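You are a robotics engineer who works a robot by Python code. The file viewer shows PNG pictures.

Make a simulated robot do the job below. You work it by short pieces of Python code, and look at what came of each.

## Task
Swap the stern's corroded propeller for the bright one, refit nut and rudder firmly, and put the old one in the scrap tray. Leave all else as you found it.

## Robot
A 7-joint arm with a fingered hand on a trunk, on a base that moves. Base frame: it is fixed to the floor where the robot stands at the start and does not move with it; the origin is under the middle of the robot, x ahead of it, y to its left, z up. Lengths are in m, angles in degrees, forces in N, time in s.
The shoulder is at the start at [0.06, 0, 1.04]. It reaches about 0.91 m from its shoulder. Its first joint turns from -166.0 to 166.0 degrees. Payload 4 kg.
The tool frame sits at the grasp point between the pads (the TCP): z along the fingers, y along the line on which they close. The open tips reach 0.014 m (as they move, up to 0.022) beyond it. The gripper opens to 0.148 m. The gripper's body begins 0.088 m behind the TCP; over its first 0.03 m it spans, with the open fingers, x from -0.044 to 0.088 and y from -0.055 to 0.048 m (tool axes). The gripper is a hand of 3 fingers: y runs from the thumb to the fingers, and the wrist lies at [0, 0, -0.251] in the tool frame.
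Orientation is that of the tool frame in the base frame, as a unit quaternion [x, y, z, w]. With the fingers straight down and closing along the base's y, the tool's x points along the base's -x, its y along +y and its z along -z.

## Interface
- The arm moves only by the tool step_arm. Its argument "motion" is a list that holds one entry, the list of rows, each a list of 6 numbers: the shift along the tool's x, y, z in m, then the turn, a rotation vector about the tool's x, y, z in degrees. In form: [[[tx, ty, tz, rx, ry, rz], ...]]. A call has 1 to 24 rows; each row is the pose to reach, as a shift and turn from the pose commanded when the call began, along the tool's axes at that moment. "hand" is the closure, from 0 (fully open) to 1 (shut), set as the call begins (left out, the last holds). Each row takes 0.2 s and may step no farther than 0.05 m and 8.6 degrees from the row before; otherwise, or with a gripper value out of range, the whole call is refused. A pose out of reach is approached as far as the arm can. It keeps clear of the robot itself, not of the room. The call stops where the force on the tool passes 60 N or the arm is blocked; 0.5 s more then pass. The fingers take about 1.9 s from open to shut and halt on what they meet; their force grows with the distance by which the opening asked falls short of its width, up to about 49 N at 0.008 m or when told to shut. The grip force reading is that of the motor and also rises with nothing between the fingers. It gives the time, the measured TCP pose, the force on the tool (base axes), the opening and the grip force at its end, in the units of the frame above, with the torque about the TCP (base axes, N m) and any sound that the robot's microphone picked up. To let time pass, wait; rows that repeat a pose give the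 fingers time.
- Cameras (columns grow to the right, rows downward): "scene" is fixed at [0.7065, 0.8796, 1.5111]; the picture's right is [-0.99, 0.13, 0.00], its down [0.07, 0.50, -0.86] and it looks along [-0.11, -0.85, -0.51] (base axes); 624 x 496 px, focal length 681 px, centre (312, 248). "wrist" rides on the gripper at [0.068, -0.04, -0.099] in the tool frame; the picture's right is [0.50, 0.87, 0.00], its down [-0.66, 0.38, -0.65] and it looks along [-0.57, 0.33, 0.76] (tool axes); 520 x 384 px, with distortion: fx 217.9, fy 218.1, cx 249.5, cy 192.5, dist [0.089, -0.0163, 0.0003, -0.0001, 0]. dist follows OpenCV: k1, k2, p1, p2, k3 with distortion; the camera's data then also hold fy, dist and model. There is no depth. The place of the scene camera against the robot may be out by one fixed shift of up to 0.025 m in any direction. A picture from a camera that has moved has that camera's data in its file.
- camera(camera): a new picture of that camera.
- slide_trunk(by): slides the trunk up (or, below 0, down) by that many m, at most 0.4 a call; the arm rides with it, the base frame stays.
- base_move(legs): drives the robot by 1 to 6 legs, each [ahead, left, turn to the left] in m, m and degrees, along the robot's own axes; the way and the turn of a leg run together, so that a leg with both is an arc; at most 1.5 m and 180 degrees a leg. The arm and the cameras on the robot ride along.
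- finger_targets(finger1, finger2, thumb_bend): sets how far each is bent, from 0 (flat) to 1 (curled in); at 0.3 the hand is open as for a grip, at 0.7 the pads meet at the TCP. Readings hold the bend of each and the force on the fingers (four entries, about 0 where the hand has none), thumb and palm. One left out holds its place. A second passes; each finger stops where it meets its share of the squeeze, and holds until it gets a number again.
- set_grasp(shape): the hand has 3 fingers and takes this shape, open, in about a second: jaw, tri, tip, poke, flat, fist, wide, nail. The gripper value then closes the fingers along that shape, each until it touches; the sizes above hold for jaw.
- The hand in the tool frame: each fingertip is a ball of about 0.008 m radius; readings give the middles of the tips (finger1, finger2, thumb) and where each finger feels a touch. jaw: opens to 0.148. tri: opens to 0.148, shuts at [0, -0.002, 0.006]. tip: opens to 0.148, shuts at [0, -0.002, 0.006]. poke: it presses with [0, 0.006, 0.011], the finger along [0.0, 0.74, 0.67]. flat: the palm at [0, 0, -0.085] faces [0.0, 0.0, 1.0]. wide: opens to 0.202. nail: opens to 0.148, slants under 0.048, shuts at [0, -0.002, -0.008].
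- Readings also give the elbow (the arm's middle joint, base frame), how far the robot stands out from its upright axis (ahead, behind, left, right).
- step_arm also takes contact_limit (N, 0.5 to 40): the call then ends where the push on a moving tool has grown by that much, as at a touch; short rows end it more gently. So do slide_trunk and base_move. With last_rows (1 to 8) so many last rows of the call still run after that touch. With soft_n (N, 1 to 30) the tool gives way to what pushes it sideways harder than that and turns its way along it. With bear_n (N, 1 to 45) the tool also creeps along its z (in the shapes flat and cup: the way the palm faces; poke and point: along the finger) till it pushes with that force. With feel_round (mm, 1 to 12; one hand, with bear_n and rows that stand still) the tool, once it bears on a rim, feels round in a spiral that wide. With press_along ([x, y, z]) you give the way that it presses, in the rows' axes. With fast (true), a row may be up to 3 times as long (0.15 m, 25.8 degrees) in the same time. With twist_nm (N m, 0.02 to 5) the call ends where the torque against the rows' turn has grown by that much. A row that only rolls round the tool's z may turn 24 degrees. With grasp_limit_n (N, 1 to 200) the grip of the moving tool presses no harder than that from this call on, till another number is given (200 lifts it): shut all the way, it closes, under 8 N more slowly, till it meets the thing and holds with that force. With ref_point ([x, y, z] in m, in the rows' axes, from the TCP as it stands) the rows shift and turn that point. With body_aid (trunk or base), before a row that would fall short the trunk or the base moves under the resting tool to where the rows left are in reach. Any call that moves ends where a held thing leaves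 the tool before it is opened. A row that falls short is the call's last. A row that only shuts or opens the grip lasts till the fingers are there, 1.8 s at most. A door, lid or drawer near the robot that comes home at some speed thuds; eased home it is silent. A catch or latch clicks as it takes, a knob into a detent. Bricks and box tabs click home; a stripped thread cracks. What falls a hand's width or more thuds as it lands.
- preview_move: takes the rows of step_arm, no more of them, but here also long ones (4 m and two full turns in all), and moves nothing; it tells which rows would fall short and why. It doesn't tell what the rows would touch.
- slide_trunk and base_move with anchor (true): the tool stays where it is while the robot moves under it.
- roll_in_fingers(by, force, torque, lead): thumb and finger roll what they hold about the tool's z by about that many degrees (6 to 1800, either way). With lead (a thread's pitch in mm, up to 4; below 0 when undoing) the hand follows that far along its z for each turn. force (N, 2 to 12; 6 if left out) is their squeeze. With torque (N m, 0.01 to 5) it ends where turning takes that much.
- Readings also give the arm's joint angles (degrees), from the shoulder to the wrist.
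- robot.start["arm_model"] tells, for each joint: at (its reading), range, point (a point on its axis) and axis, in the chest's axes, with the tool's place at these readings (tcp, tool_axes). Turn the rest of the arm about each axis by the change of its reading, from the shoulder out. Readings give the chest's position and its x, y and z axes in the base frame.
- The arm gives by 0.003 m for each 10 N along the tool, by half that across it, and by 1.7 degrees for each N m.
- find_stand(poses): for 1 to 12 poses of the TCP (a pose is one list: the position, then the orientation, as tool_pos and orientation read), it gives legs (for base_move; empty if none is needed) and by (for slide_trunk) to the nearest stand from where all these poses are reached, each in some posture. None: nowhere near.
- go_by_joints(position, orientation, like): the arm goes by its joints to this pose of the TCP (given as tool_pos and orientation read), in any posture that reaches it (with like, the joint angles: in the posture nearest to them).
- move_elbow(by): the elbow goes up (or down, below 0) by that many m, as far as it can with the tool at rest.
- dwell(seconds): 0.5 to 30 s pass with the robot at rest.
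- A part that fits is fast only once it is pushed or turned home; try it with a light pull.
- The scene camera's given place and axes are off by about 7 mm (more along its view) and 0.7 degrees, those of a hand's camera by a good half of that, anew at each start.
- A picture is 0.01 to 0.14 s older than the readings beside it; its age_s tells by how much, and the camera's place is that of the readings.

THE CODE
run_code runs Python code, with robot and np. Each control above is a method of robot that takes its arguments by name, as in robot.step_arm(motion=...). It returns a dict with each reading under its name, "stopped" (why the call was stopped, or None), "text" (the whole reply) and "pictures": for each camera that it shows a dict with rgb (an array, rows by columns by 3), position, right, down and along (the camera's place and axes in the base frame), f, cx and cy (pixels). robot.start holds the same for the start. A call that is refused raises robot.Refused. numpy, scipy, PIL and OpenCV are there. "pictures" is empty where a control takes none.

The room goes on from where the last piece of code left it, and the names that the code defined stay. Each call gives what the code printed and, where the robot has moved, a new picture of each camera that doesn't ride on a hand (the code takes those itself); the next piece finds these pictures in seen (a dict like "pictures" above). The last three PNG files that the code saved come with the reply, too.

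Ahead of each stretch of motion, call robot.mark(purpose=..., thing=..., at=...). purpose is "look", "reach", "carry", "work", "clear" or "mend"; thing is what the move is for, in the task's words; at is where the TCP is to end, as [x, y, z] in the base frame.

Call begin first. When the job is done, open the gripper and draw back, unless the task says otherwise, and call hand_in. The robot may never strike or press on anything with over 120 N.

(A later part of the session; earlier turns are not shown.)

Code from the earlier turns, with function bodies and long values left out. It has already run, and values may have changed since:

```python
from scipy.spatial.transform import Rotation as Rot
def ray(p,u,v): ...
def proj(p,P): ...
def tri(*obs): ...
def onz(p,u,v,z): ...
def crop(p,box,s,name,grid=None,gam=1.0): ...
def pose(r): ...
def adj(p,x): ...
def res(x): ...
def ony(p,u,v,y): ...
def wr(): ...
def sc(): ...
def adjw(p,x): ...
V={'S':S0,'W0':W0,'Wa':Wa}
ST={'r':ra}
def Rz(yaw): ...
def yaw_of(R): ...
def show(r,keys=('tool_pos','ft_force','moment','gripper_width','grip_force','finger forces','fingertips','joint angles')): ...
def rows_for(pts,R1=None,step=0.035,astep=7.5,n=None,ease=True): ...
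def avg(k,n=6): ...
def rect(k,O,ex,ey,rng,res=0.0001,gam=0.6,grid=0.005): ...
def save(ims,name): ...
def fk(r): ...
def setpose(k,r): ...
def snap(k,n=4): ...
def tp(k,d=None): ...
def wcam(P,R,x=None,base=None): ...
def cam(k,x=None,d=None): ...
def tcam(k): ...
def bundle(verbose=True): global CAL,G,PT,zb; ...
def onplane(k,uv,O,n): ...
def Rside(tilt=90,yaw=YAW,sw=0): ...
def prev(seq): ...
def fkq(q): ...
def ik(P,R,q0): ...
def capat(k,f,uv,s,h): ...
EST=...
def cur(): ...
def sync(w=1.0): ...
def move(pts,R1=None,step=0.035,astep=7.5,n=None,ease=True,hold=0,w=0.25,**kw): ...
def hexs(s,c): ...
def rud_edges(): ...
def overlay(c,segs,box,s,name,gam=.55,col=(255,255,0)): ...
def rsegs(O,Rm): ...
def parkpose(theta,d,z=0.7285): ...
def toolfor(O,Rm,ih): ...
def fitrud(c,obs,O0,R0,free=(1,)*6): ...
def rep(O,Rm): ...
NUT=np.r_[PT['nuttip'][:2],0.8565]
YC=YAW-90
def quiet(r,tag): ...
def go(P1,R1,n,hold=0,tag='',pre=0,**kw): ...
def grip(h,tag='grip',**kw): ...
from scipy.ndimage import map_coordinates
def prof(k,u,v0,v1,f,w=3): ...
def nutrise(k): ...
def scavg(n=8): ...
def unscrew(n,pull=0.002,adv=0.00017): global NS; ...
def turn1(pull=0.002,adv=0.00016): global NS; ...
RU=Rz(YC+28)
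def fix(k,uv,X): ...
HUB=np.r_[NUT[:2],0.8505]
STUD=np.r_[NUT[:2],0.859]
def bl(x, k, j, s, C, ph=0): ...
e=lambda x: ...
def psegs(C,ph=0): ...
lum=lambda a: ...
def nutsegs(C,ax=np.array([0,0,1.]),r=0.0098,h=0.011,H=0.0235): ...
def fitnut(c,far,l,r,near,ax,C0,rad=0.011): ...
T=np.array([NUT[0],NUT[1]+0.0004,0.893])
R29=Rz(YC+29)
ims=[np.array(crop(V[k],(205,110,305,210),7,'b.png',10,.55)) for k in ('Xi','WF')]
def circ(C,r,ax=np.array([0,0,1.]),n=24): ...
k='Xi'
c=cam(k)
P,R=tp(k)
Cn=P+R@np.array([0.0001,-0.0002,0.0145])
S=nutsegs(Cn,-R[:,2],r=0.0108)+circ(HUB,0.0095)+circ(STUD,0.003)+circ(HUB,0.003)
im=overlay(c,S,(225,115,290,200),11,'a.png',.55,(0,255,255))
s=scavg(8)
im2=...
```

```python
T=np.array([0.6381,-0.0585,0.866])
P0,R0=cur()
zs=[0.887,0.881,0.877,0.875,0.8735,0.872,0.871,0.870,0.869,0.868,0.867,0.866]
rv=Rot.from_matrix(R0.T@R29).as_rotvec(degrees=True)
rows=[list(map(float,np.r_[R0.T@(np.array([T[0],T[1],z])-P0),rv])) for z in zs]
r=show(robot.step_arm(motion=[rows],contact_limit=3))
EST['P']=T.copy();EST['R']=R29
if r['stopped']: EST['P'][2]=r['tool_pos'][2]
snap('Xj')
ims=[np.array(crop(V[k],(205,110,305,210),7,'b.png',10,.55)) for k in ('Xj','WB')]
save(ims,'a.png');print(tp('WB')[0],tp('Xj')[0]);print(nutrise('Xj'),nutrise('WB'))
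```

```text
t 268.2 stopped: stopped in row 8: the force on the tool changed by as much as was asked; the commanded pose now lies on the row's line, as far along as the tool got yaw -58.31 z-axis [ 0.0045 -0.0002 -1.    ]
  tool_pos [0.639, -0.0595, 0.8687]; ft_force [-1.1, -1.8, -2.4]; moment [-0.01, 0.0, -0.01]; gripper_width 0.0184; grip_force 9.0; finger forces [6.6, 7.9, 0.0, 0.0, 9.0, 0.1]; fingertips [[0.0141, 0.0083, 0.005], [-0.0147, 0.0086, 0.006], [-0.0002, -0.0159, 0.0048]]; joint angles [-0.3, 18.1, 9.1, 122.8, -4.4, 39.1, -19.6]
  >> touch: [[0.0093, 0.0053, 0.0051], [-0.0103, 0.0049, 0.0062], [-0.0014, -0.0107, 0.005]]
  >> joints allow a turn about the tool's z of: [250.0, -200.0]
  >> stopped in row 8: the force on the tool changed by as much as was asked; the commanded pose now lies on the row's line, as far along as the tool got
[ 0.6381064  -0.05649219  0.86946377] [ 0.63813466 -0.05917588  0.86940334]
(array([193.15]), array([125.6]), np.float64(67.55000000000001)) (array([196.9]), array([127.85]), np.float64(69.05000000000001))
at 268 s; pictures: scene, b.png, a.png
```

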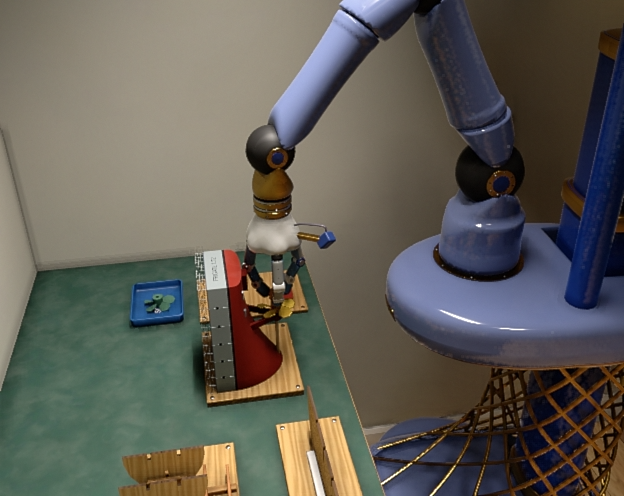

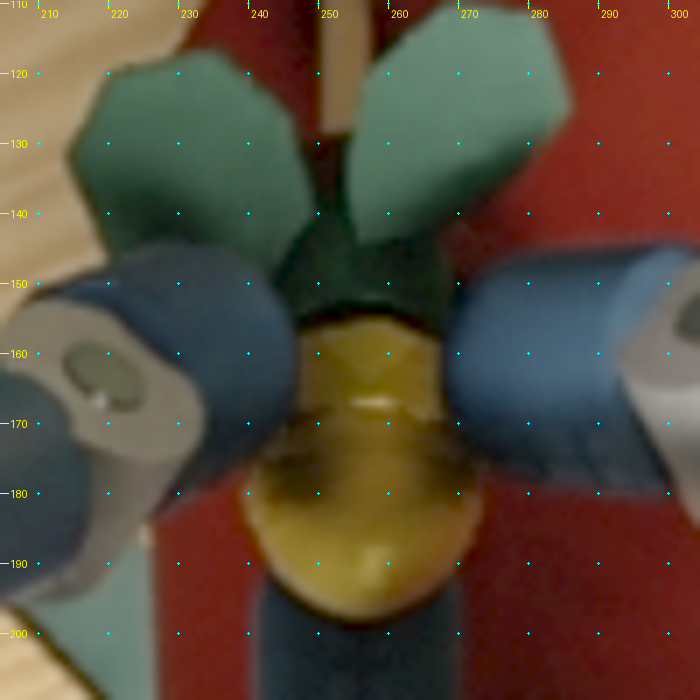

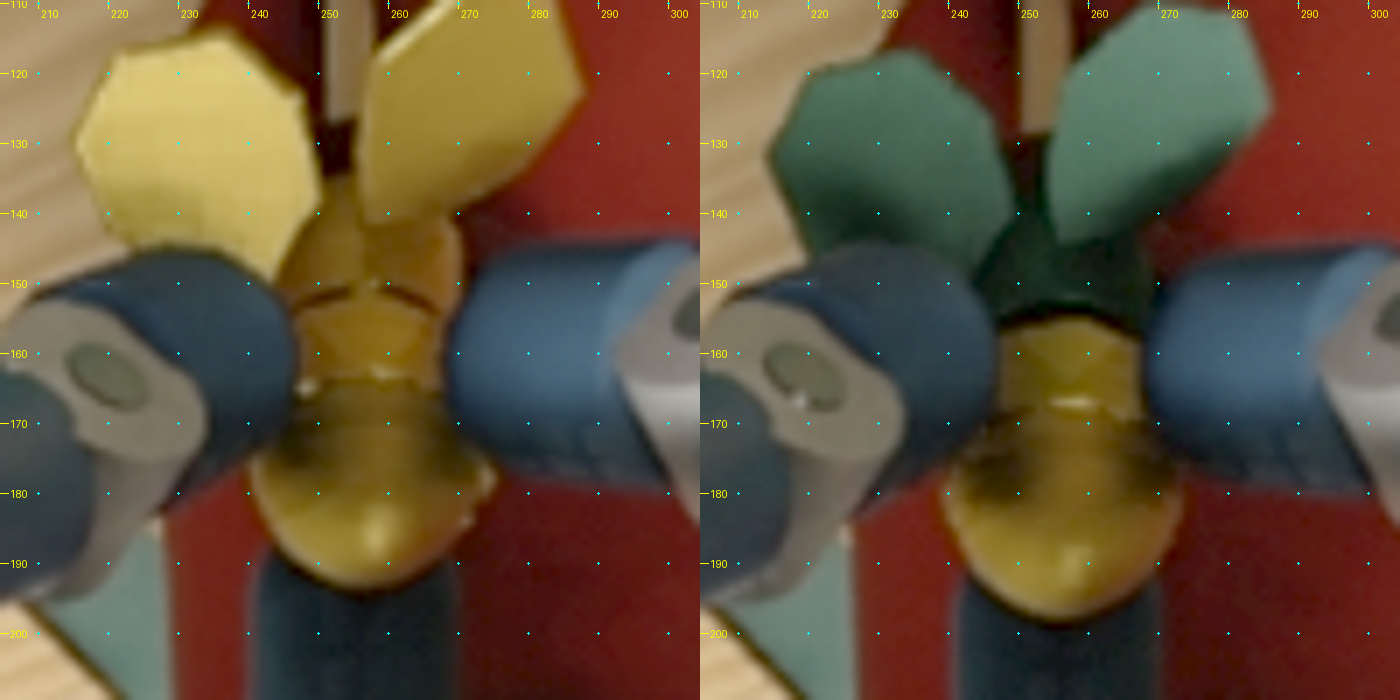

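```python
import types
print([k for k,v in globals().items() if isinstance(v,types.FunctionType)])
robot.mark(purpose='work',thing='nut',at=[0.638,-0.0587,0.865])
print(EST['P'])
NQ=np.array([0.6380,-0.0587,0.8682])
EST['P'][2]=0.8695
r=go(NQ,Rz(YC-28),4,hold=1,tag='cw1',twist_nm=0.15)
print(r['text'])
```

```text
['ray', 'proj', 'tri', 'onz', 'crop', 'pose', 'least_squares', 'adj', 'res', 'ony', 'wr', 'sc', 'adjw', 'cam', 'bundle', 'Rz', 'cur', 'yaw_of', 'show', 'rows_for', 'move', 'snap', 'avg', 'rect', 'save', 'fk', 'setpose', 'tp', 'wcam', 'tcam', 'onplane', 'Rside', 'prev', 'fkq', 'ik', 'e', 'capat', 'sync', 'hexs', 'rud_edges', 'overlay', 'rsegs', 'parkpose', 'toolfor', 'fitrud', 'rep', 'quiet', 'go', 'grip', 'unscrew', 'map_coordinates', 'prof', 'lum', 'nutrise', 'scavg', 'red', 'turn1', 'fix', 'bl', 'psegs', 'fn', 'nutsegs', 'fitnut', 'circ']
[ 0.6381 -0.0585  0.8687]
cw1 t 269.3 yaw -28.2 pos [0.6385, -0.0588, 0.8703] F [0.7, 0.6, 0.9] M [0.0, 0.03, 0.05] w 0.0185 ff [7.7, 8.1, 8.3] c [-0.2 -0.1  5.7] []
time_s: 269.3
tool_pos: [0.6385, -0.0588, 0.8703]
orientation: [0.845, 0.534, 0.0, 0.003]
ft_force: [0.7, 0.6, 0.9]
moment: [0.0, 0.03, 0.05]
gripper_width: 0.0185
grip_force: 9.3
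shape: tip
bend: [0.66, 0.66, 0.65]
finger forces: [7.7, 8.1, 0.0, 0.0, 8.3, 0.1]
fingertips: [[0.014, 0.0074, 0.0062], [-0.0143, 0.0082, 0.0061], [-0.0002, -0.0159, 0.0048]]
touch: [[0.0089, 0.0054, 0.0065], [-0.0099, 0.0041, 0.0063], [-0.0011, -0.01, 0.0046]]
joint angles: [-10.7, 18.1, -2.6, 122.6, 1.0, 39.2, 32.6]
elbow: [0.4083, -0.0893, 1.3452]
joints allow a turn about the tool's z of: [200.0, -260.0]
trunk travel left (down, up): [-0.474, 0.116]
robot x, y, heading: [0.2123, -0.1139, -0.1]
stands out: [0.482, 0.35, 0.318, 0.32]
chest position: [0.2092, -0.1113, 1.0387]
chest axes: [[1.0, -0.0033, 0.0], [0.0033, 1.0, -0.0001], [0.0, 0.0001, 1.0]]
at 269 s; pictures: scene
```

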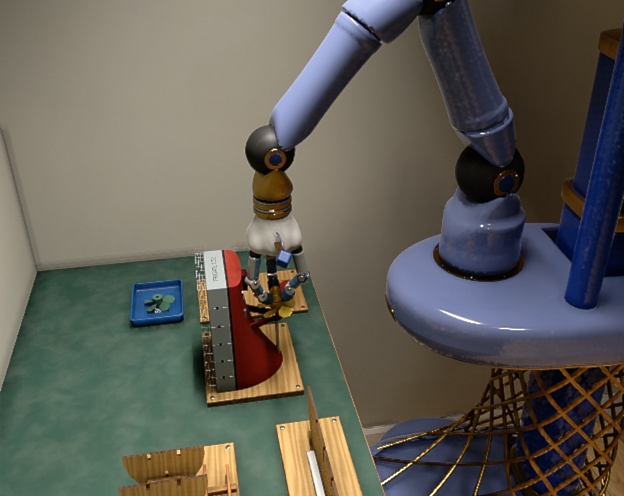

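```python
snap('Xk');print(tp('Xk')[0])
s=scavg(8);V['Stmp']=s
save([np.array(crop(V['Xk'],(205,110,305,210),7,'b.png',10,.55)),np.array(crop(s,(240,260,310,330),10,'b.png',10,.7))],'a.png')
```

```text
[ 0.63825429 -0.05836411  0.86967455]
at 269 s; pictures: b.png, a.png
```

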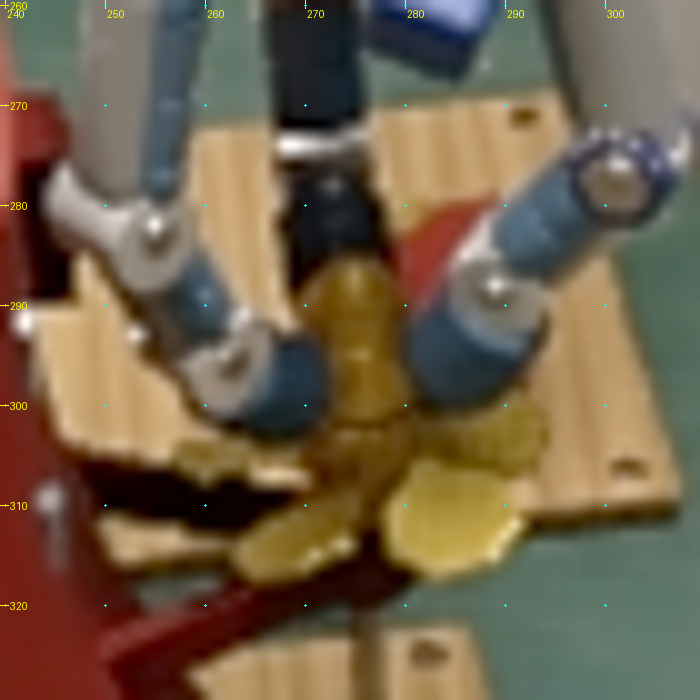

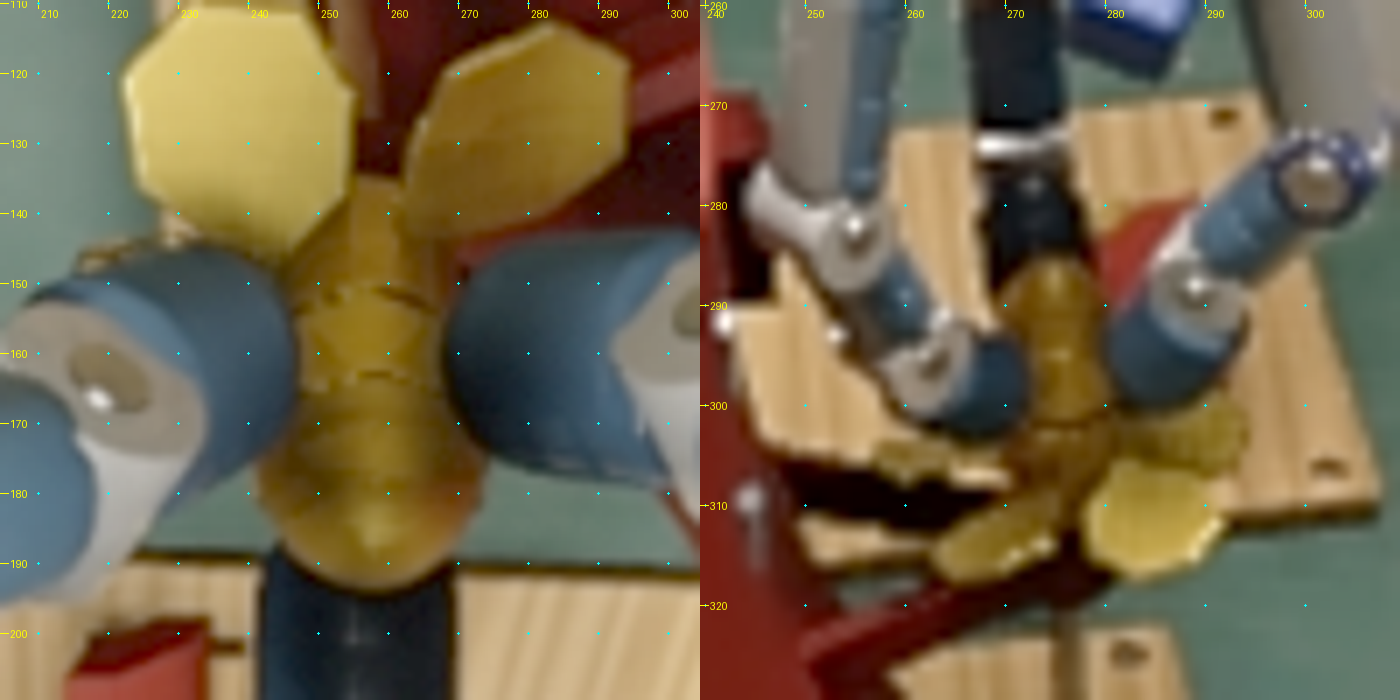

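```python
NZ=np.array([0.6381,-0.0583,0.8667]);NS=1
def screw(n,push=0.0008,adv=0.00016,tw=0.12):
    global NS
    for i in range(n):
        go(NZ,Rz(YC+29),4,pre=1,tag='back',hand=0.82)
        snap('Xl',2);m=nutrise('Xl')
        r=go(NZ-[0,0,push],Rz(YC-28),4,pre=1,hold=1,tag='turn',hand=0.9,grasp_limit_n=9,twist_nm=tw)
        NS+=1;NZ[2]-=adv
        print('   stroke',NS,m)
        if r['stopped'] or 'heard' in r['text'] or np.linalg.norm(r['ft_force'])>6: print(r['text']);break
screw(4)
snap('Xk');s=scavg(8);V['Stmp']=s
save([np.array(crop(V['Xl'],(205,110,305,210),7,'b.png',10,.55)),np.array(crop(s,(240,260,310,330),10,'b.png',10,.7))],'a.png')
```

```text
back t 271.3 yaw 29.3 pos [0.6379, -0.0583, 0.8686] F [-0.2, 0.1, -0.1] M [0.02, 0.01, 0.01] w 0.0269 ff [0.1, 0.0, 0.1] c [ 0.2 -0.   6.4] []
turn t 273.4 yaw -28.2 pos [0.6387, -0.0585, 0.8666] F [1.5, -1.0, 1.0] M [0.01, -0.03, 0.02] w 0.0208 ff [5.2, 5.7, 4.3] c [ 0.1 -0.3  4.9] []
   stroke 2 (array([195.1]), array([127.8]), np.float64(67.3))
back t 275.4 yaw 29.3 pos [0.6375, -0.0584, 0.8682] F [-0.4, -0.8, 0.9] M [0.01, 0.0, 0.02] w 0.0261 ff [0.0, 0.0, 0.0] c [-0.4 -0.1  5.8] []
turn t 277.5 yaw -27.9 pos [0.639, -0.0577, 0.8665] F [2.2, -1.2, -0.2] M [-0.03, -0.02, 0.03] w 0.0206 ff [6.3, 8.5, 6.5] c [-0.1  0.4  4.8] []
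   stroke 3 (array([195.7]), array([128.25, 130.35, 133.5 ]), np.float64(67.44999999999999))
back t 279.6 yaw 29.5 pos [0.6377, -0.0581, 0.8682] F [-0.3, 0.1, -0.6] M [0.01, -0.02, -0.01] w 0.0258 ff [0.0, 0.0, 0.1] c [-0.4  0.6  6. ] []
turn t 281.5 yaw -28.1 pos [0.639, -0.0589, 0.8669] F [-0.9, 0.5, 0.6] M [0.02, 0.04, 0.04] w 0.0197 ff [5.8, 6.1, 5.9] c [0.  0.4 5.1] []
   stroke 4 (array([195.65]), array([128.05]), np.float64(67.6))
back t 283.6 yaw 29.4 pos [0.6378, -0.0568, 0.8683] F [-1.5, 0.1, -0.1] M [0.06, 0.01, 0.0] w 0.0269 ff [0.1, 0.1, 0.0] c [ 0.2 -0.4  5.9] []
turn t 285.8 yaw -28.1 pos [0.6389, -0.0575, 0.8673] F [-0.1, 1.8, 0.9] M [0.02, 0.0, 0.01] w 0.0196 ff [6.8, 6.9, 8.1] c [0.1 0.2 4.8] []
   stroke 5 (array([195.85]), array([128.4 , 132.2 , 133.65]), np.float64(67.44999999999999))
at 286 s; pictures: scene, b.png, a.png
```

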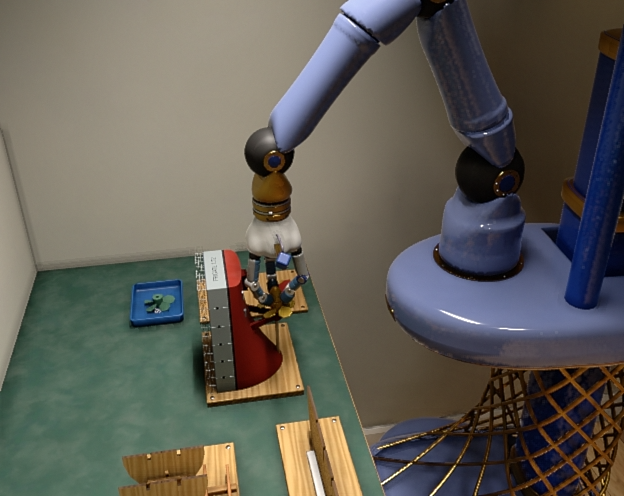

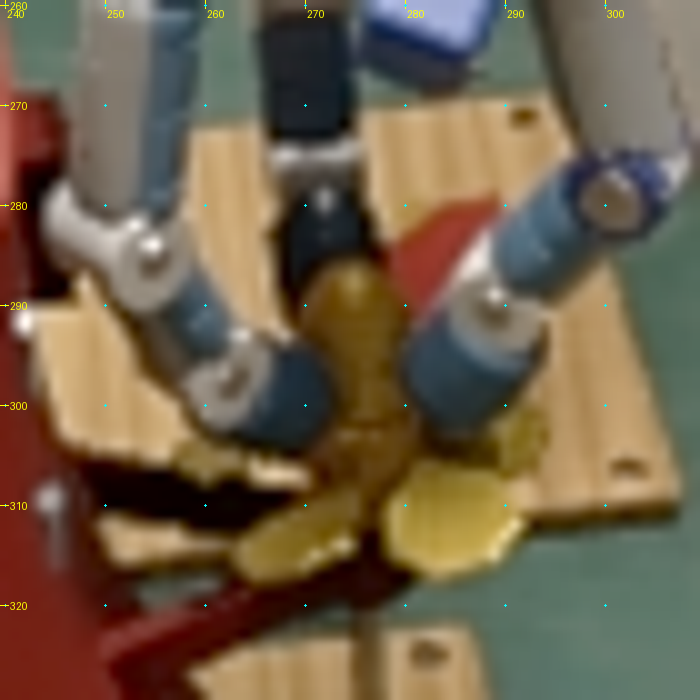

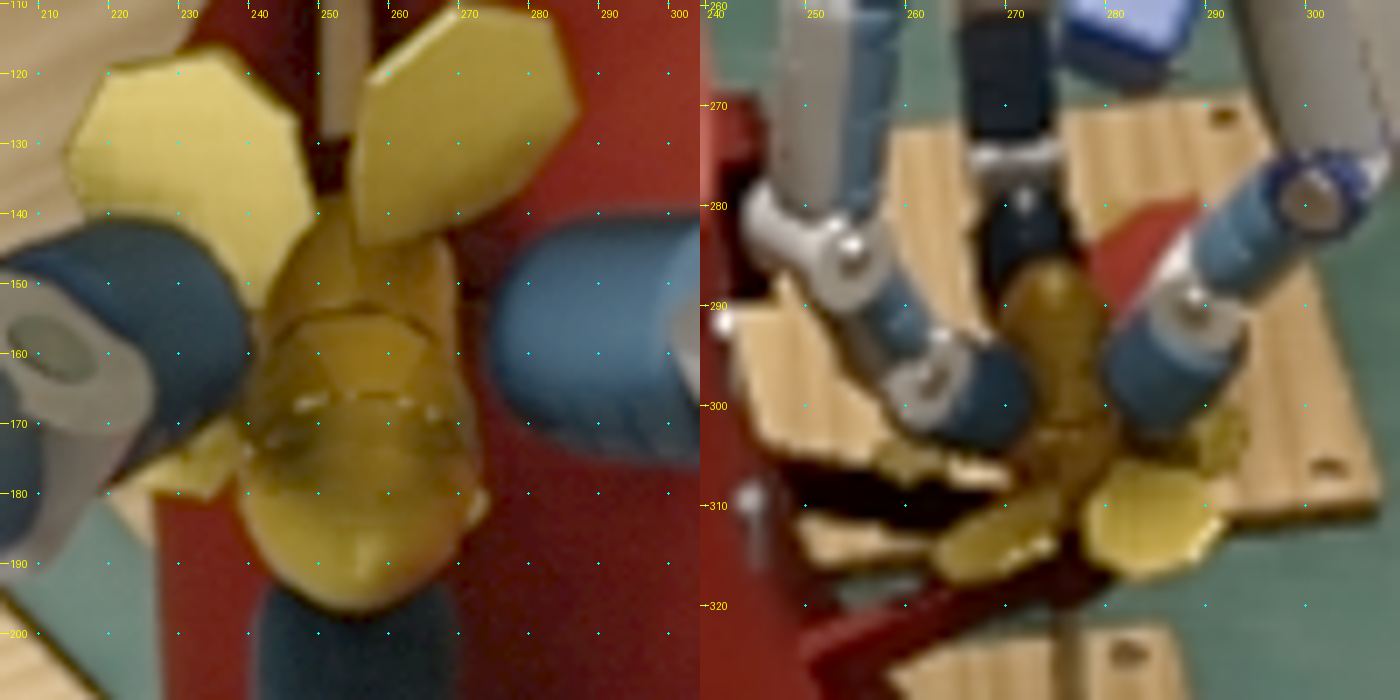

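```python
def nuth():
    V['Stmp']=scavg(6)
    a=V['Stmp']['rgb'].astype(float);g=a[...,0]
    tipv=prof('Stmp',274.5,282,287.5,lambda a:a[...,0]-a[...,2],1)
    vs=np.arange(300.5,305,.05)
    p=np.mean([map_coordinates(g,[vs,np.full_like(vs,u)],order=3) for u in (274,275,276,277)],0)
    return tipv,round(vs[p.argmin()],2)
print(nuth())
def screw(n,push=0.0008,adv=0.00016,tw=0.12):
    global NS
    for i in range(n):
        go(NZ,Rz(YC+29),4,pre=1,tag='back',hand=0.82)
        snap('Xl',2);m=nutrise('Xl')[2]
        r=go(NZ-[0,0,push],Rz(YC-28),4,pre=1,hold=1,tag='turn',hand=0.9,grasp_limit_n=9,twist_nm=tw)
        NS+=1;NZ[2]-=adv
        print('   stroke',NS,m,nuth())
        if r['stopped'] or 'heard' in r['text'] or np.linalg.norm(r['ft_force'])>6: print(r['text']);break
screw(7)
save([np.array(crop(V['Xl'],(205,110,305,210),7,'b.png',10,.55)),np.array(crop(V['Stmp'],(240,260,310,330),10,'b.png',10,.7))],'a.png')
```

```text
(array([285.55]), np.float64(301.85))
back t 287.9 yaw 29.4 pos [0.6391, -0.0575, 0.8684] F [-0.9, 0.1, 0.6] M [-0.01, 0.02, 0.05] w 0.0247 ff [0.0, 0.0, 0.0] c [ 0.1 -0.4  5.4] []
turn t 289.8 yaw -28.2 pos [0.6382, -0.0574, 0.8676] F [-0.9, -0.4, 0.9] M [-0.02, -0.02, -0.05] w 0.0209 ff [6.7, 6.7, 6.4] c [-0.2 -0.4  5.2] []
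   stroke 6 66.5 (array([285.65]), np.float64(304.95))
back t 291.9 yaw 29.4 pos [0.6365, -0.0577, 0.8668] F [0.7, 0.9, 0.4] M [0.03, -0.01, 0.02] w 0.0274 ff [0.0, 0.0, 0.0] c [-0.2  0.2  5.6] []
turn t 294.0 yaw -27.8 pos [0.6391, -0.058, 0.8673] F [2.9, -0.8, 0.6] M [0.01, -0.02, 0.02] w 0.0232 ff [4.5, 6.0, 3.2] c [-0.4  0.3  4.6] []
   stroke 7 67.05000000000001 (array([285.7]), np.float64(301.9))
back t 295.8 yaw 29.3 pos [0.638, -0.0572, 0.867] F [0.2, -0.3, 0.5] M [-0.01, 0.0, -0.01] w 0.0251 ff [0.1, 0.5, 0.5] c [-0.4  0.2  5. ] []
turn t 297.6 yaw -28.1 pos [0.6383, -0.0572, 0.8656] F [2.7, -0.4, 0.3] M [-0.03, -0.01, -0.02] w 0.0238 ff [7.2, 6.6, 4.2] c [0.  0.3 4.1] []
   stroke 8 67.25 (array([285.75]), np.float64(304.95))
back t 299.1 yaw 29.1 pos [0.6362, -0.058, 0.867] F [0.2, 0.3, 0.0] M [0.01, -0.02, -0.02] w 0.0254 ff [0.1, 0.5, 0.9] c [-0.6  0.1  4.6] []
turn t 301.0 yaw -28.3 pos [0.6386, -0.0583, 0.8657] F [2.4, 0.2, 0.7] M [-0.01, 0.01, 0.01] w 0.0222 ff [6.8, 7.2, 4.9] c [-0.1  0.2  4.7] []
   stroke 9 72.85 (array([285.8]), np.float64(304.95))
back t 302.9 yaw 29.5 pos [0.6382, -0.0568, 0.8662] F [-0.4, -0.7, 0.8] M [-0.03, -0.03, 0.01] w 0.0268 ff [0.1, 0.3, 0.1] c [-0.4 -0.2  4.8] []
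turn t 304.4 yaw -28.1 pos [0.6384, -0.0566, 0.8665] F [2.5, 0.6, 0.4] M [-0.01, -0.05, 0.0] w 0.0199 ff [7.0, 7.2, 6.3] c [0.3 0.1 5.2] []
   stroke 10 67.10000000000002 (array([285.8]), np.float64(304.95))
back t 306.5 yaw 29.4 pos [0.638, -0.0563, 0.867] F [-0.2, 0.5, -0.1] M [-0.02, -0.01, -0.04] w 0.0281 ff [0.1, 0.0, 0.1] c [-0.2 -0.6  5.5] []
turn t 308.3 yaw -28.3 pos [0.6379, -0.0572, 0.8651] F [3.0, -0.8, -0.4] M [-0.02, -0.05, 0.02] w 0.0223 ff [6.7, 7.1, 4.8] c [-0.6  0.1  4.7] []
   stroke 11 66.70000000000002 (array([285.8]), np.float64(301.85))
back t 310.2 yaw 29.4 pos [0.6374, -0.0565, 0.8664] F [-0.2, 0.5, -0.3] M [0.01, 0.0, 0.0] w 0.0276 ff [0.0, 0.0, 0.5] c [-0.4  0.2  4.7] []
turn t 311.7 yaw -28.1 pos [0.6403, -0.0576, 0.8661] F [2.2, -0.7, -0.8] M [0.04, -0.01, 0.05] w 0.022 ff [6.9, 7.0, 4.9] c [-0.5 -0.4  4.5] []
   stroke 12 66.85 (array([286.05]), np.float64(304.95))
at 312 s; pictures: scene, b.png, a.png
```

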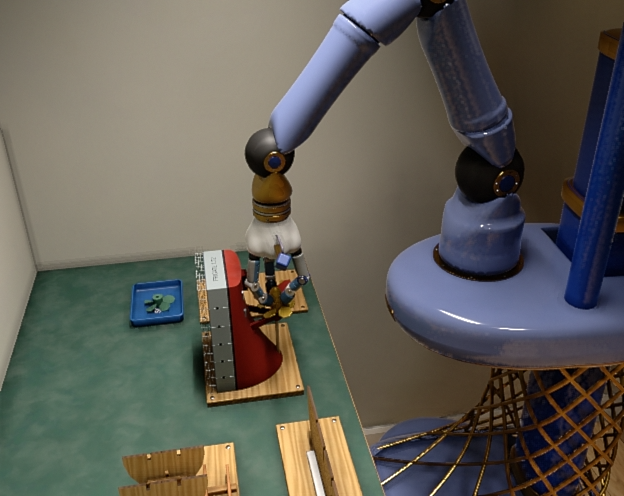

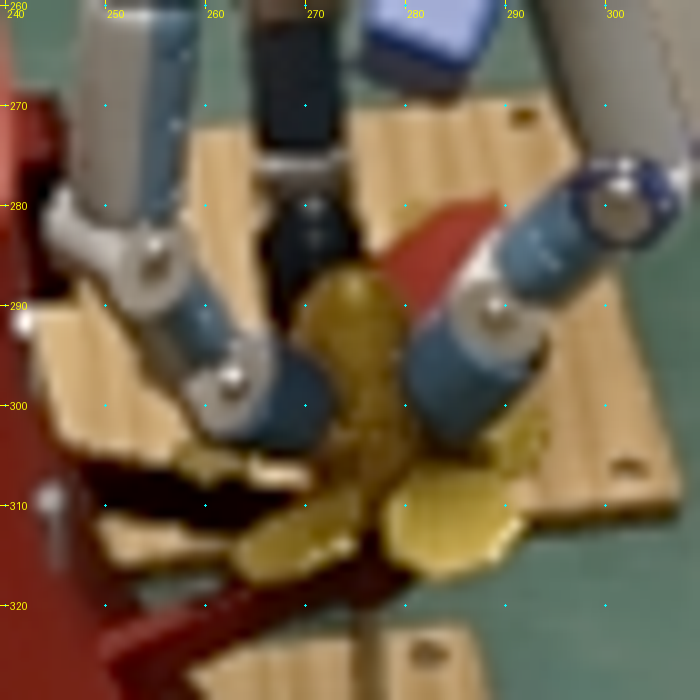

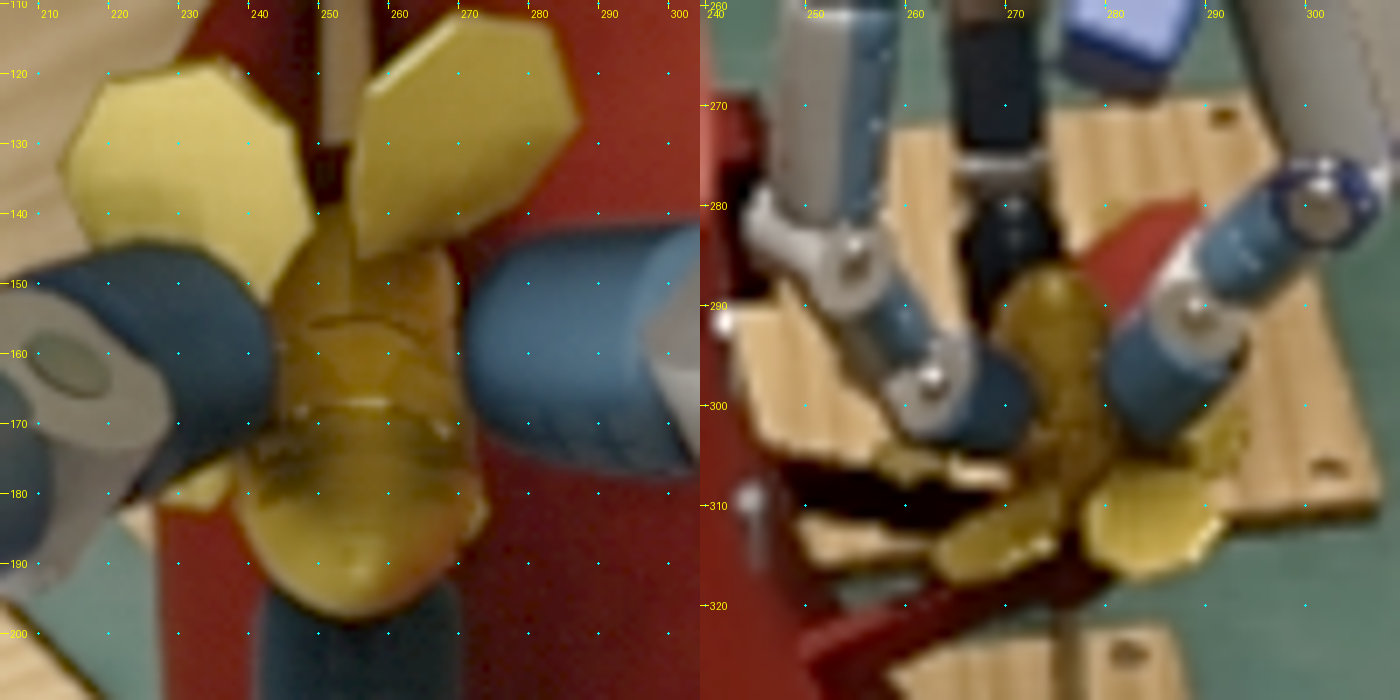

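```python
print(ST['r']['text'])
snap('Xk')
k='Xk';c=cam(k);P,R=tp(k);print(P,EST['P'],R[:,2])
S=circ(HUB,0.0095)+nutsegs(HUB+[0,0,.002],r=.0108)
im=overlay(c,S,(195,110,315,230),7,'a.png',.55,(0,255,255))
im2=np.array(crop(V['Xk'],(195,110,315,230),7,'b.png',10,.55))
save([im,im2],'a.png')
```

```text
time_s: 311.7
tool_pos: [0.6403, -0.0576, 0.8661]
orientation: [0.845, 0.535, 0.001, 0.003]
ft_force: [2.2, -0.7, -0.8]
moment: [0.04, -0.01, 0.05]
gripper_width: 0.022
grip_force: 8.7
shape: tip
bend: [0.67, 0.66, 0.64]
finger forces: [6.9, 7.0, 0.1, 0.0, 4.9, 0.1]
fingertips: [[0.0133, 0.0061, 0.0049], [-0.0144, 0.0104, 0.0052], [-0.0003, -0.0176, 0.0035]]
touch: [[0.0079, 0.0033, 0.0055], [-0.0097, 0.0062, 0.0047], [0.0, -0.0111, 0.0045]]
joint angles: [-11.6, 18.7, -3.4, 122.6, 1.5, 38.5, 32.2]
elbow: [0.4091, -0.0882, 1.348]
joints allow a turn about the tool's z of: [190.0, -260.0]
trunk travel left (down, up): [-0.474, 0.116]
robot x, y, heading: [0.2124, -0.1139, -0.1]
stands out: [0.483, 0.35, 0.318, 0.32]
chest position: [0.2096, -0.1113, 1.0386]
chest axes: [[1.0, -0.0035, -0.0005], [0.0035, 1.0, -0.0001], [0.0005, 0.0001, 1.0]]
[ 0.63984398 -0.05726151  0.86562578] [ 0.6381 -0.0583  0.8643] [ 0.00500435 -0.0040335  -0.99997934]
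at 312 s; pictures: b.png, a.png
```

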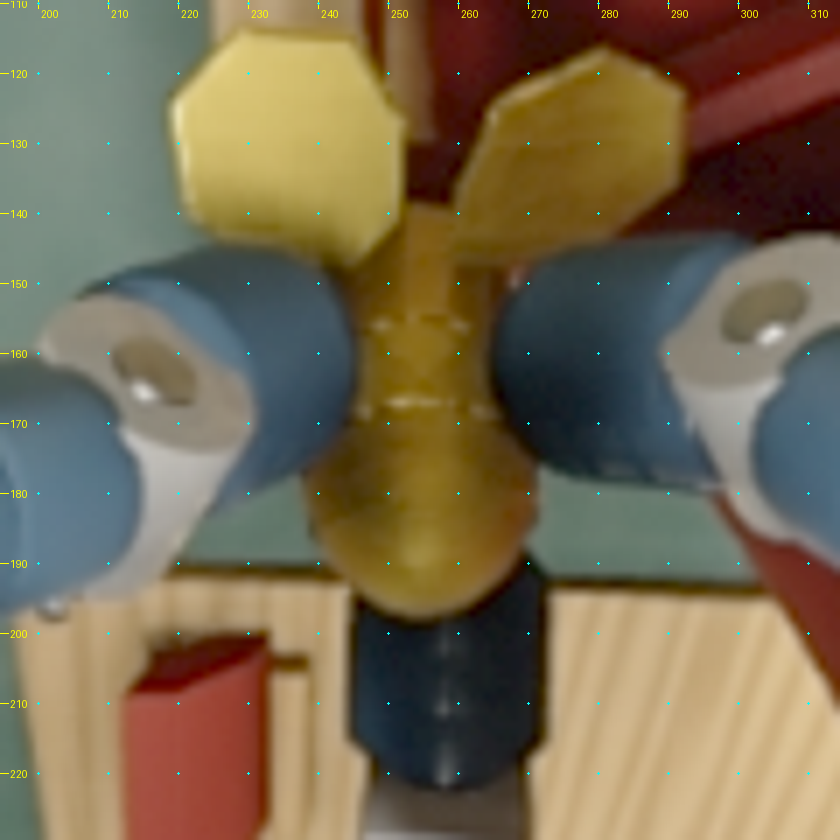

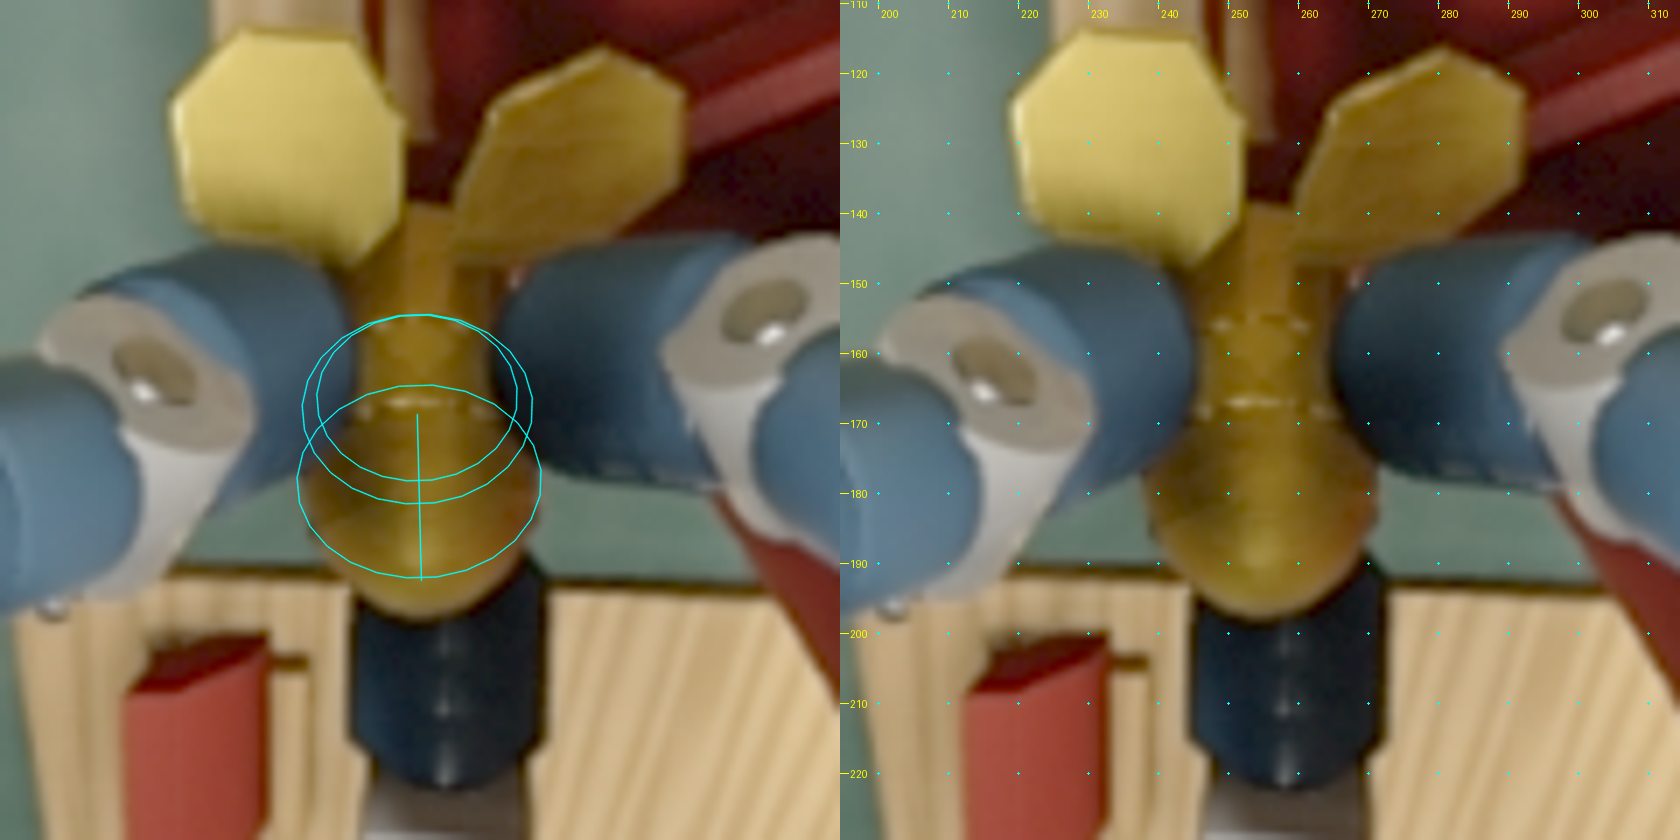

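```python
NZ+=np.array([-0.0002,-0.0010,-0.0008])
def screw(n,push=0.0006,adv=0.00016,tw=0.12):
    global NS
    for i in range(n):
        go(NZ,Rz(YC+29),4,pre=1,tag='back',hand=0.818)
        r=go(NZ-[0,0,push],Rz(YC-28),4,pre=1,hold=1,tag='turn',hand=0.9,grasp_limit_n=9,twist_nm=tw)
        NS+=1;NZ[2]-=adv
        print('   stroke',NS,nuth())
        if r['stopped'] or 'heard' in r['text'] or np.linalg.norm(r['ft_force'])>6 or r['moment'][2]>0.11: print(r['text']);break
screw(7)
snap('Xk')
save([np.array(crop(V['Xk'],(205,110,305,210),7,'b.png',10,.55)),np.array(crop(V['Stmp'],(240,260,310,330),10,'b.png',10,.7))],'a.png')
```

```text
back t 313.6 yaw 29.2 pos [0.636, -0.0579, 0.8659] F [0.5, 1.3, 0.5] M [0.02, 0.02, -0.01] w 0.0257 ff [0.6, 0.2, 0.1] c [0.2 0.5 5.2] []
turn t 315.0 yaw -27.9 pos [0.6372, -0.059, 0.865] F [2.7, 3.2, -0.4] M [0.01, -0.05, 0.0] w 0.0204 ff [8.4, 6.5, 5.8] c [-0.   0.8  5.2] []
   stroke 13 (array([285.85]), np.float64(304.95))
back t 317.1 yaw 29.6 pos [0.6369, -0.0578, 0.865] F [0.5, 0.9, -0.2] M [0.01, 0.01, -0.04] w 0.0277 ff [0.0, 0.0, 0.0] c [0.5 0.  5.8] []
turn t 319.4 yaw -27.8 pos [0.6376, -0.0572, 0.8641] F [0.6, 0.8, 0.3] M [0.01, 0.01, 0.03] w 0.021 ff [7.3, 6.4, 6.7] c [ 0.4 -0.1  4.7] []
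   stroke 14 (array([285.85]), np.float64(304.95))
back t 321.4 yaw 29.2 pos [0.6374, -0.0572, 0.8645] F [-0.6, -0.6, 0.1] M [0.02, -0.02, 0.0] w 0.0261 ff [0.1, 0.0, 0.0] c [ 0.6 -0.5  5.5] []
turn t 323.5 yaw -28.1 pos [0.6377, -0.0573, 0.8636] F [0.2, -0.1, 0.2] M [0.01, -0.01, 0.01] w 0.0199 ff [4.6, 5.0, 3.7] c [-0.2 -0.4  5.3] []
   stroke 15 (array([285.9]), np.float64(304.95))
back t 325.6 yaw 29.3 pos [0.6379, -0.0569, 0.8636] F [-0.6, -0.3, 0.4] M [0.03, -0.01, 0.03] w 0.0256 ff [0.1, 0.0, 0.0] c [-0.   0.1  6. ] []
turn t 327.6 yaw -28.1 pos [0.6386, -0.0581, 0.8631] F [-0.8, -0.6, 0.2] M [0.01, 0.05, 0.02] w 0.0186 ff [6.1, 6.4, 7.1] c [ 0.2 -0.3  5.2] []
   stroke 16 (array([286.05]), np.float64(304.95))
back t 329.7 yaw 29.1 pos [0.6364, -0.0591, 0.865] F [0.0, 0.9, -0.4] M [-0.02, -0.02, -0.03] w 0.0267 ff [0.1, 0.1, 0.0] c [0.1 0.1 5.7] []
turn t 331.7 yaw -28.2 pos [0.6386, -0.0577, 0.8642] F [-0.3, 0.2, 0.6] M [0.0, -0.01, 0.01] w 0.0216 ff [4.6, 5.4, 3.8] c [-0.5 -0.5  4.9] []
   stroke 17 (array([286.1]), np.float64(304.95))
back t 333.6 yaw 29.4 pos [0.6364, -0.0583, 0.8633] F [0.0, -1.0, -0.1] M [-0.03, 0.0, 0.04] w 0.0274 ff [0.0, 0.0, 0.1] c [0.1 0.  6.1] []
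turn t 335.5 yaw -28.3 pos [0.637, -0.0588, 0.8633] F [3.1, 1.7, 0.8] M [0.03, -0.01, 0.02] w 0.0227 ff [8.2, 6.9, 5.5] c [0.3 0.2 4.3] []
   stroke 18 (array([286.15]), np.float64(304.95))
back t 337.3 yaw 29.4 pos [0.6372, -0.0591, 0.8632] F [1.1, -0.3, -0.2] M [-0.01, 0.0, 0.0] w 0.0258 ff [0.0, 0.4, 0.1] c [ 0.4 -0.1  4. ] []
turn t 339.2 yaw -27.9 pos [0.6377, -0.0586, 0.861] F [1.7, -0.7, 0.5] M [-0.01, -0.02, 0.04] w 0.0215 ff [5.6, 5.3, 3.7] c [-0.1 -0.2  4.7] []
   stroke 19 (array([286.15]), np.float64(304.95))
at 339 s; pictures: scene, b.png, a.png
```

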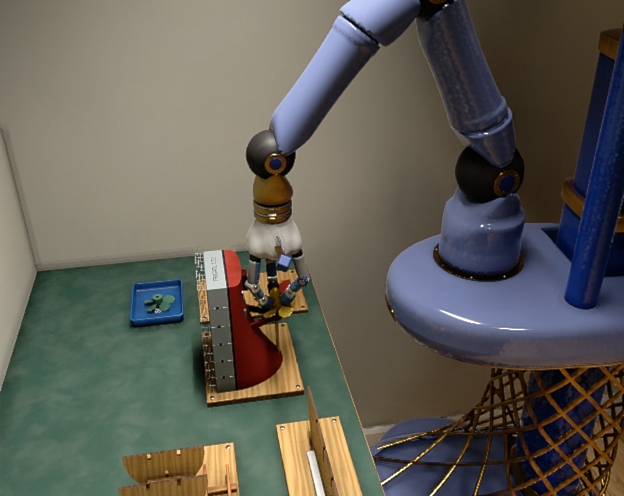

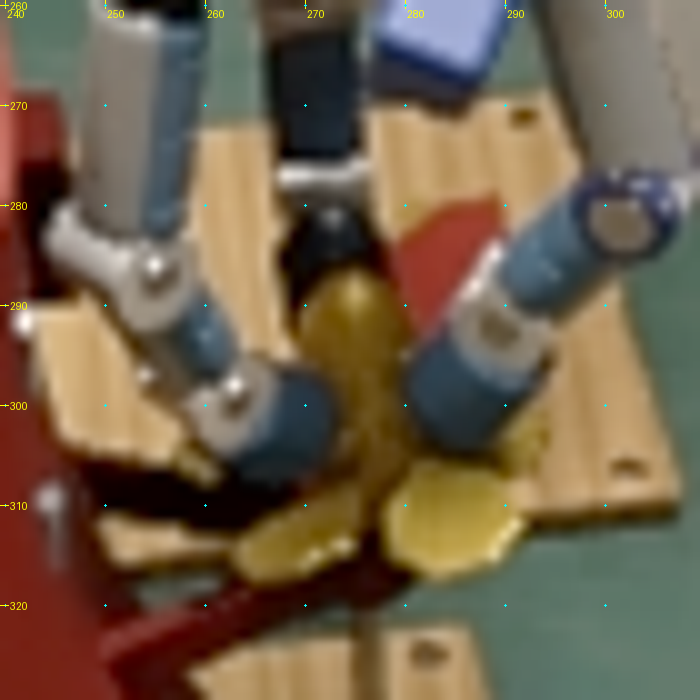

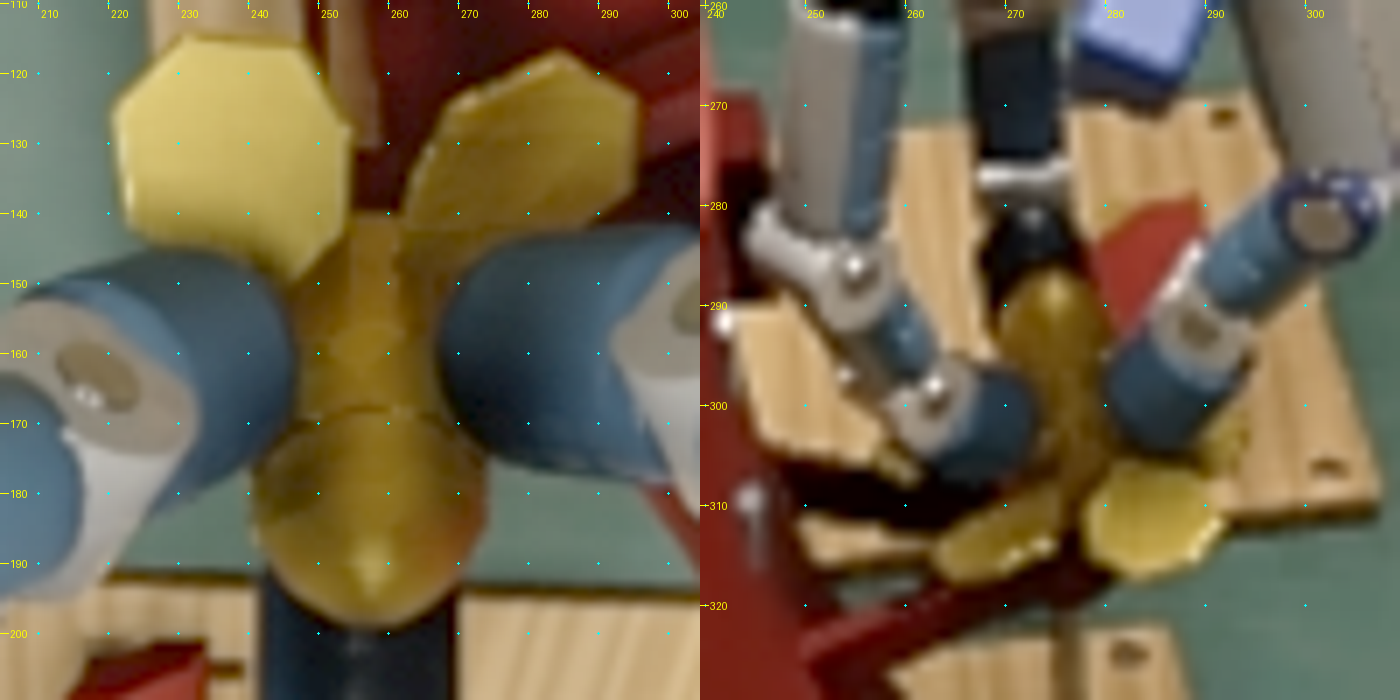

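```python
NZ[2]=0.8632
screw(8,push=0.0005,adv=0.00008)
snap('Xk')
save([np.array(crop(V['Xk'],(205,110,305,210),7,'b.png',10,.55)),np.array(crop(V['Stmp'],(240,260,310,330),10,'b.png',10,.7))],'a.png')
```

```text
back t 341.1 yaw 29.4 pos [0.6384, -0.0591, 0.8645] F [-0.5, -0.2, -0.2] M [0.0, 0.02, -0.01] w 0.0253 ff [0.1, 0.0, 0.1] c [0.5 0.3 5.8] []
turn t 343.4 yaw -27.9 pos [0.6387, -0.0579, 0.8642] F [-0.3, -0.2, -0.1] M [-0.02, -0.01, 0.02] w 0.0202 ff [6.7, 7.0, 7.0] c [0.1 0.3 4.8] []
   stroke 20 (array([286.35]), np.float64(304.95))
back t 345.6 yaw 29.4 pos [0.6394, -0.0583, 0.8652] F [0.2, 0.6, -0.2] M [-0.01, 0.02, 0.01] w 0.0271 ff [0.0, 0.0, 0.0] c [ 0.2 -0.5  6.1] []
turn t 347.4 yaw -27.8 pos [0.6384, -0.0596, 0.8629] F [1.3, 0.6, -0.6] M [0.03, 0.0, 0.01] w 0.0213 ff [7.6, 6.5, 5.8] c [-0.1 -0.1  5. ] []
   stroke 21 (array([286.35]), np.float64(304.95))
back t 349.5 yaw 29.5 pos [0.6378, -0.0575, 0.8651] F [0.2, -0.4, 0.5] M [-0.03, -0.02, -0.01] w 0.026 ff [0.0, 0.0, 0.0] c [-0.   0.2  6.2] []
turn t 352.0 yaw -27.8 pos [0.6378, -0.0585, 0.8624] F [1.3, -0.4, 0.5] M [0.0, 0.0, 0.02] w 0.0192 ff [7.4, 8.0, 7.4] c [0.3 0.2 5.5] []
   stroke 22 (array([286.35]), np.float64(304.95))
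back t 354.1 yaw 29.4 pos [0.6376, -0.0583, 0.862] F [0.0, 0.0, 0.3] M [0.03, 0.01, -0.01] w 0.0277 ff [0.0, 0.0, 0.0] c [ 0.1 -0.2  6.2] []
turn t 355.9 yaw -28.1 pos [0.6379, -0.0591, 0.8633] F [2.5, 1.8, -0.4] M [0.02, -0.04, 0.05] w 0.021 ff [7.3, 6.2, 4.7] c [-0.   0.7  5. ] []
   stroke 23 (array([286.4]), np.float64(304.95))
back t 358.0 yaw 29.5 pos [0.6376, -0.059, 0.8631] F [-0.2, 0.4, 0.1] M [-0.01, 0.0, 0.0] w 0.0265 ff [0.1, 0.0, 0.1] c [-0.2 -0.9  5.8] []
turn t 360.5 yaw -27.9 pos [0.6378, -0.0594, 0.863] F [0.9, 0.9, -3.0] M [0.0, 0.01, 0.04] w 0.0201 ff [6.9, 6.1, 6.2] c [0.6 0.2 5.3] []
   stroke 24 (array([286.4]), np.float64(304.95))
back t 362.6 yaw 29.4 pos [0.6371, -0.0578, 0.8641] F [-0.6, -0.9, -0.4] M [0.02, 0.01, -0.03] w 0.0279 ff [0.0, 0.0, 0.0] c [0.7 0.  5.9] []
turn t 364.4 yaw -28.1 pos [0.6392, -0.0589, 0.8645] F [-0.7, -0.1, 0.5] M [-0.01, -0.04, 0.02] w 0.0212 ff [6.2, 7.0, 5.6] c [ 0.1 -0.1  4.8] []
   stroke 25 (array([286.4]), np.float64(304.95))
back t 366.4 yaw 29.2 pos [0.638, -0.0584, 0.8635] F [-0.4, -0.6, -0.2] M [-0.01, 0.0, 0.01] w 0.0237 ff [0.0, 0.0, 0.2] c [0.1 0.8 5.1] []
turn t 368.5 yaw -28.2 pos [0.6389, -0.058, 0.8644] F [0.6, 0.0, 0.5] M [0.03, 0.02, 0.08] w 0.0206 ff [6.3, 6.8, 6.9] c [-0.   0.2  5. ] []
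   stroke 26 (array([286.45]), np.float64(304.95))
back t 370.5 yaw 29.1 pos [0.639, -0.0576, 0.8644] F [0.1, 0.3, 0.2] M [-0.03, 0.0, 0.0] w 0.027 ff [0.0, 0.0, 0.0] c [-0.3  0.   5.6] []
turn t 372.4 yaw -28.1 pos [0.6384, -0.0585, 0.8635] F [2.3, 2.0, 0.0] M [0.01, 0.02, 0.05] w 0.0195 ff [8.8, 6.3, 6.0] c [ 0.6 -0.   5.6] []
   stroke 27 (array([286.5]), np.float64(304.95))
at 372 s; pictures: scene, b.png, a.png
```

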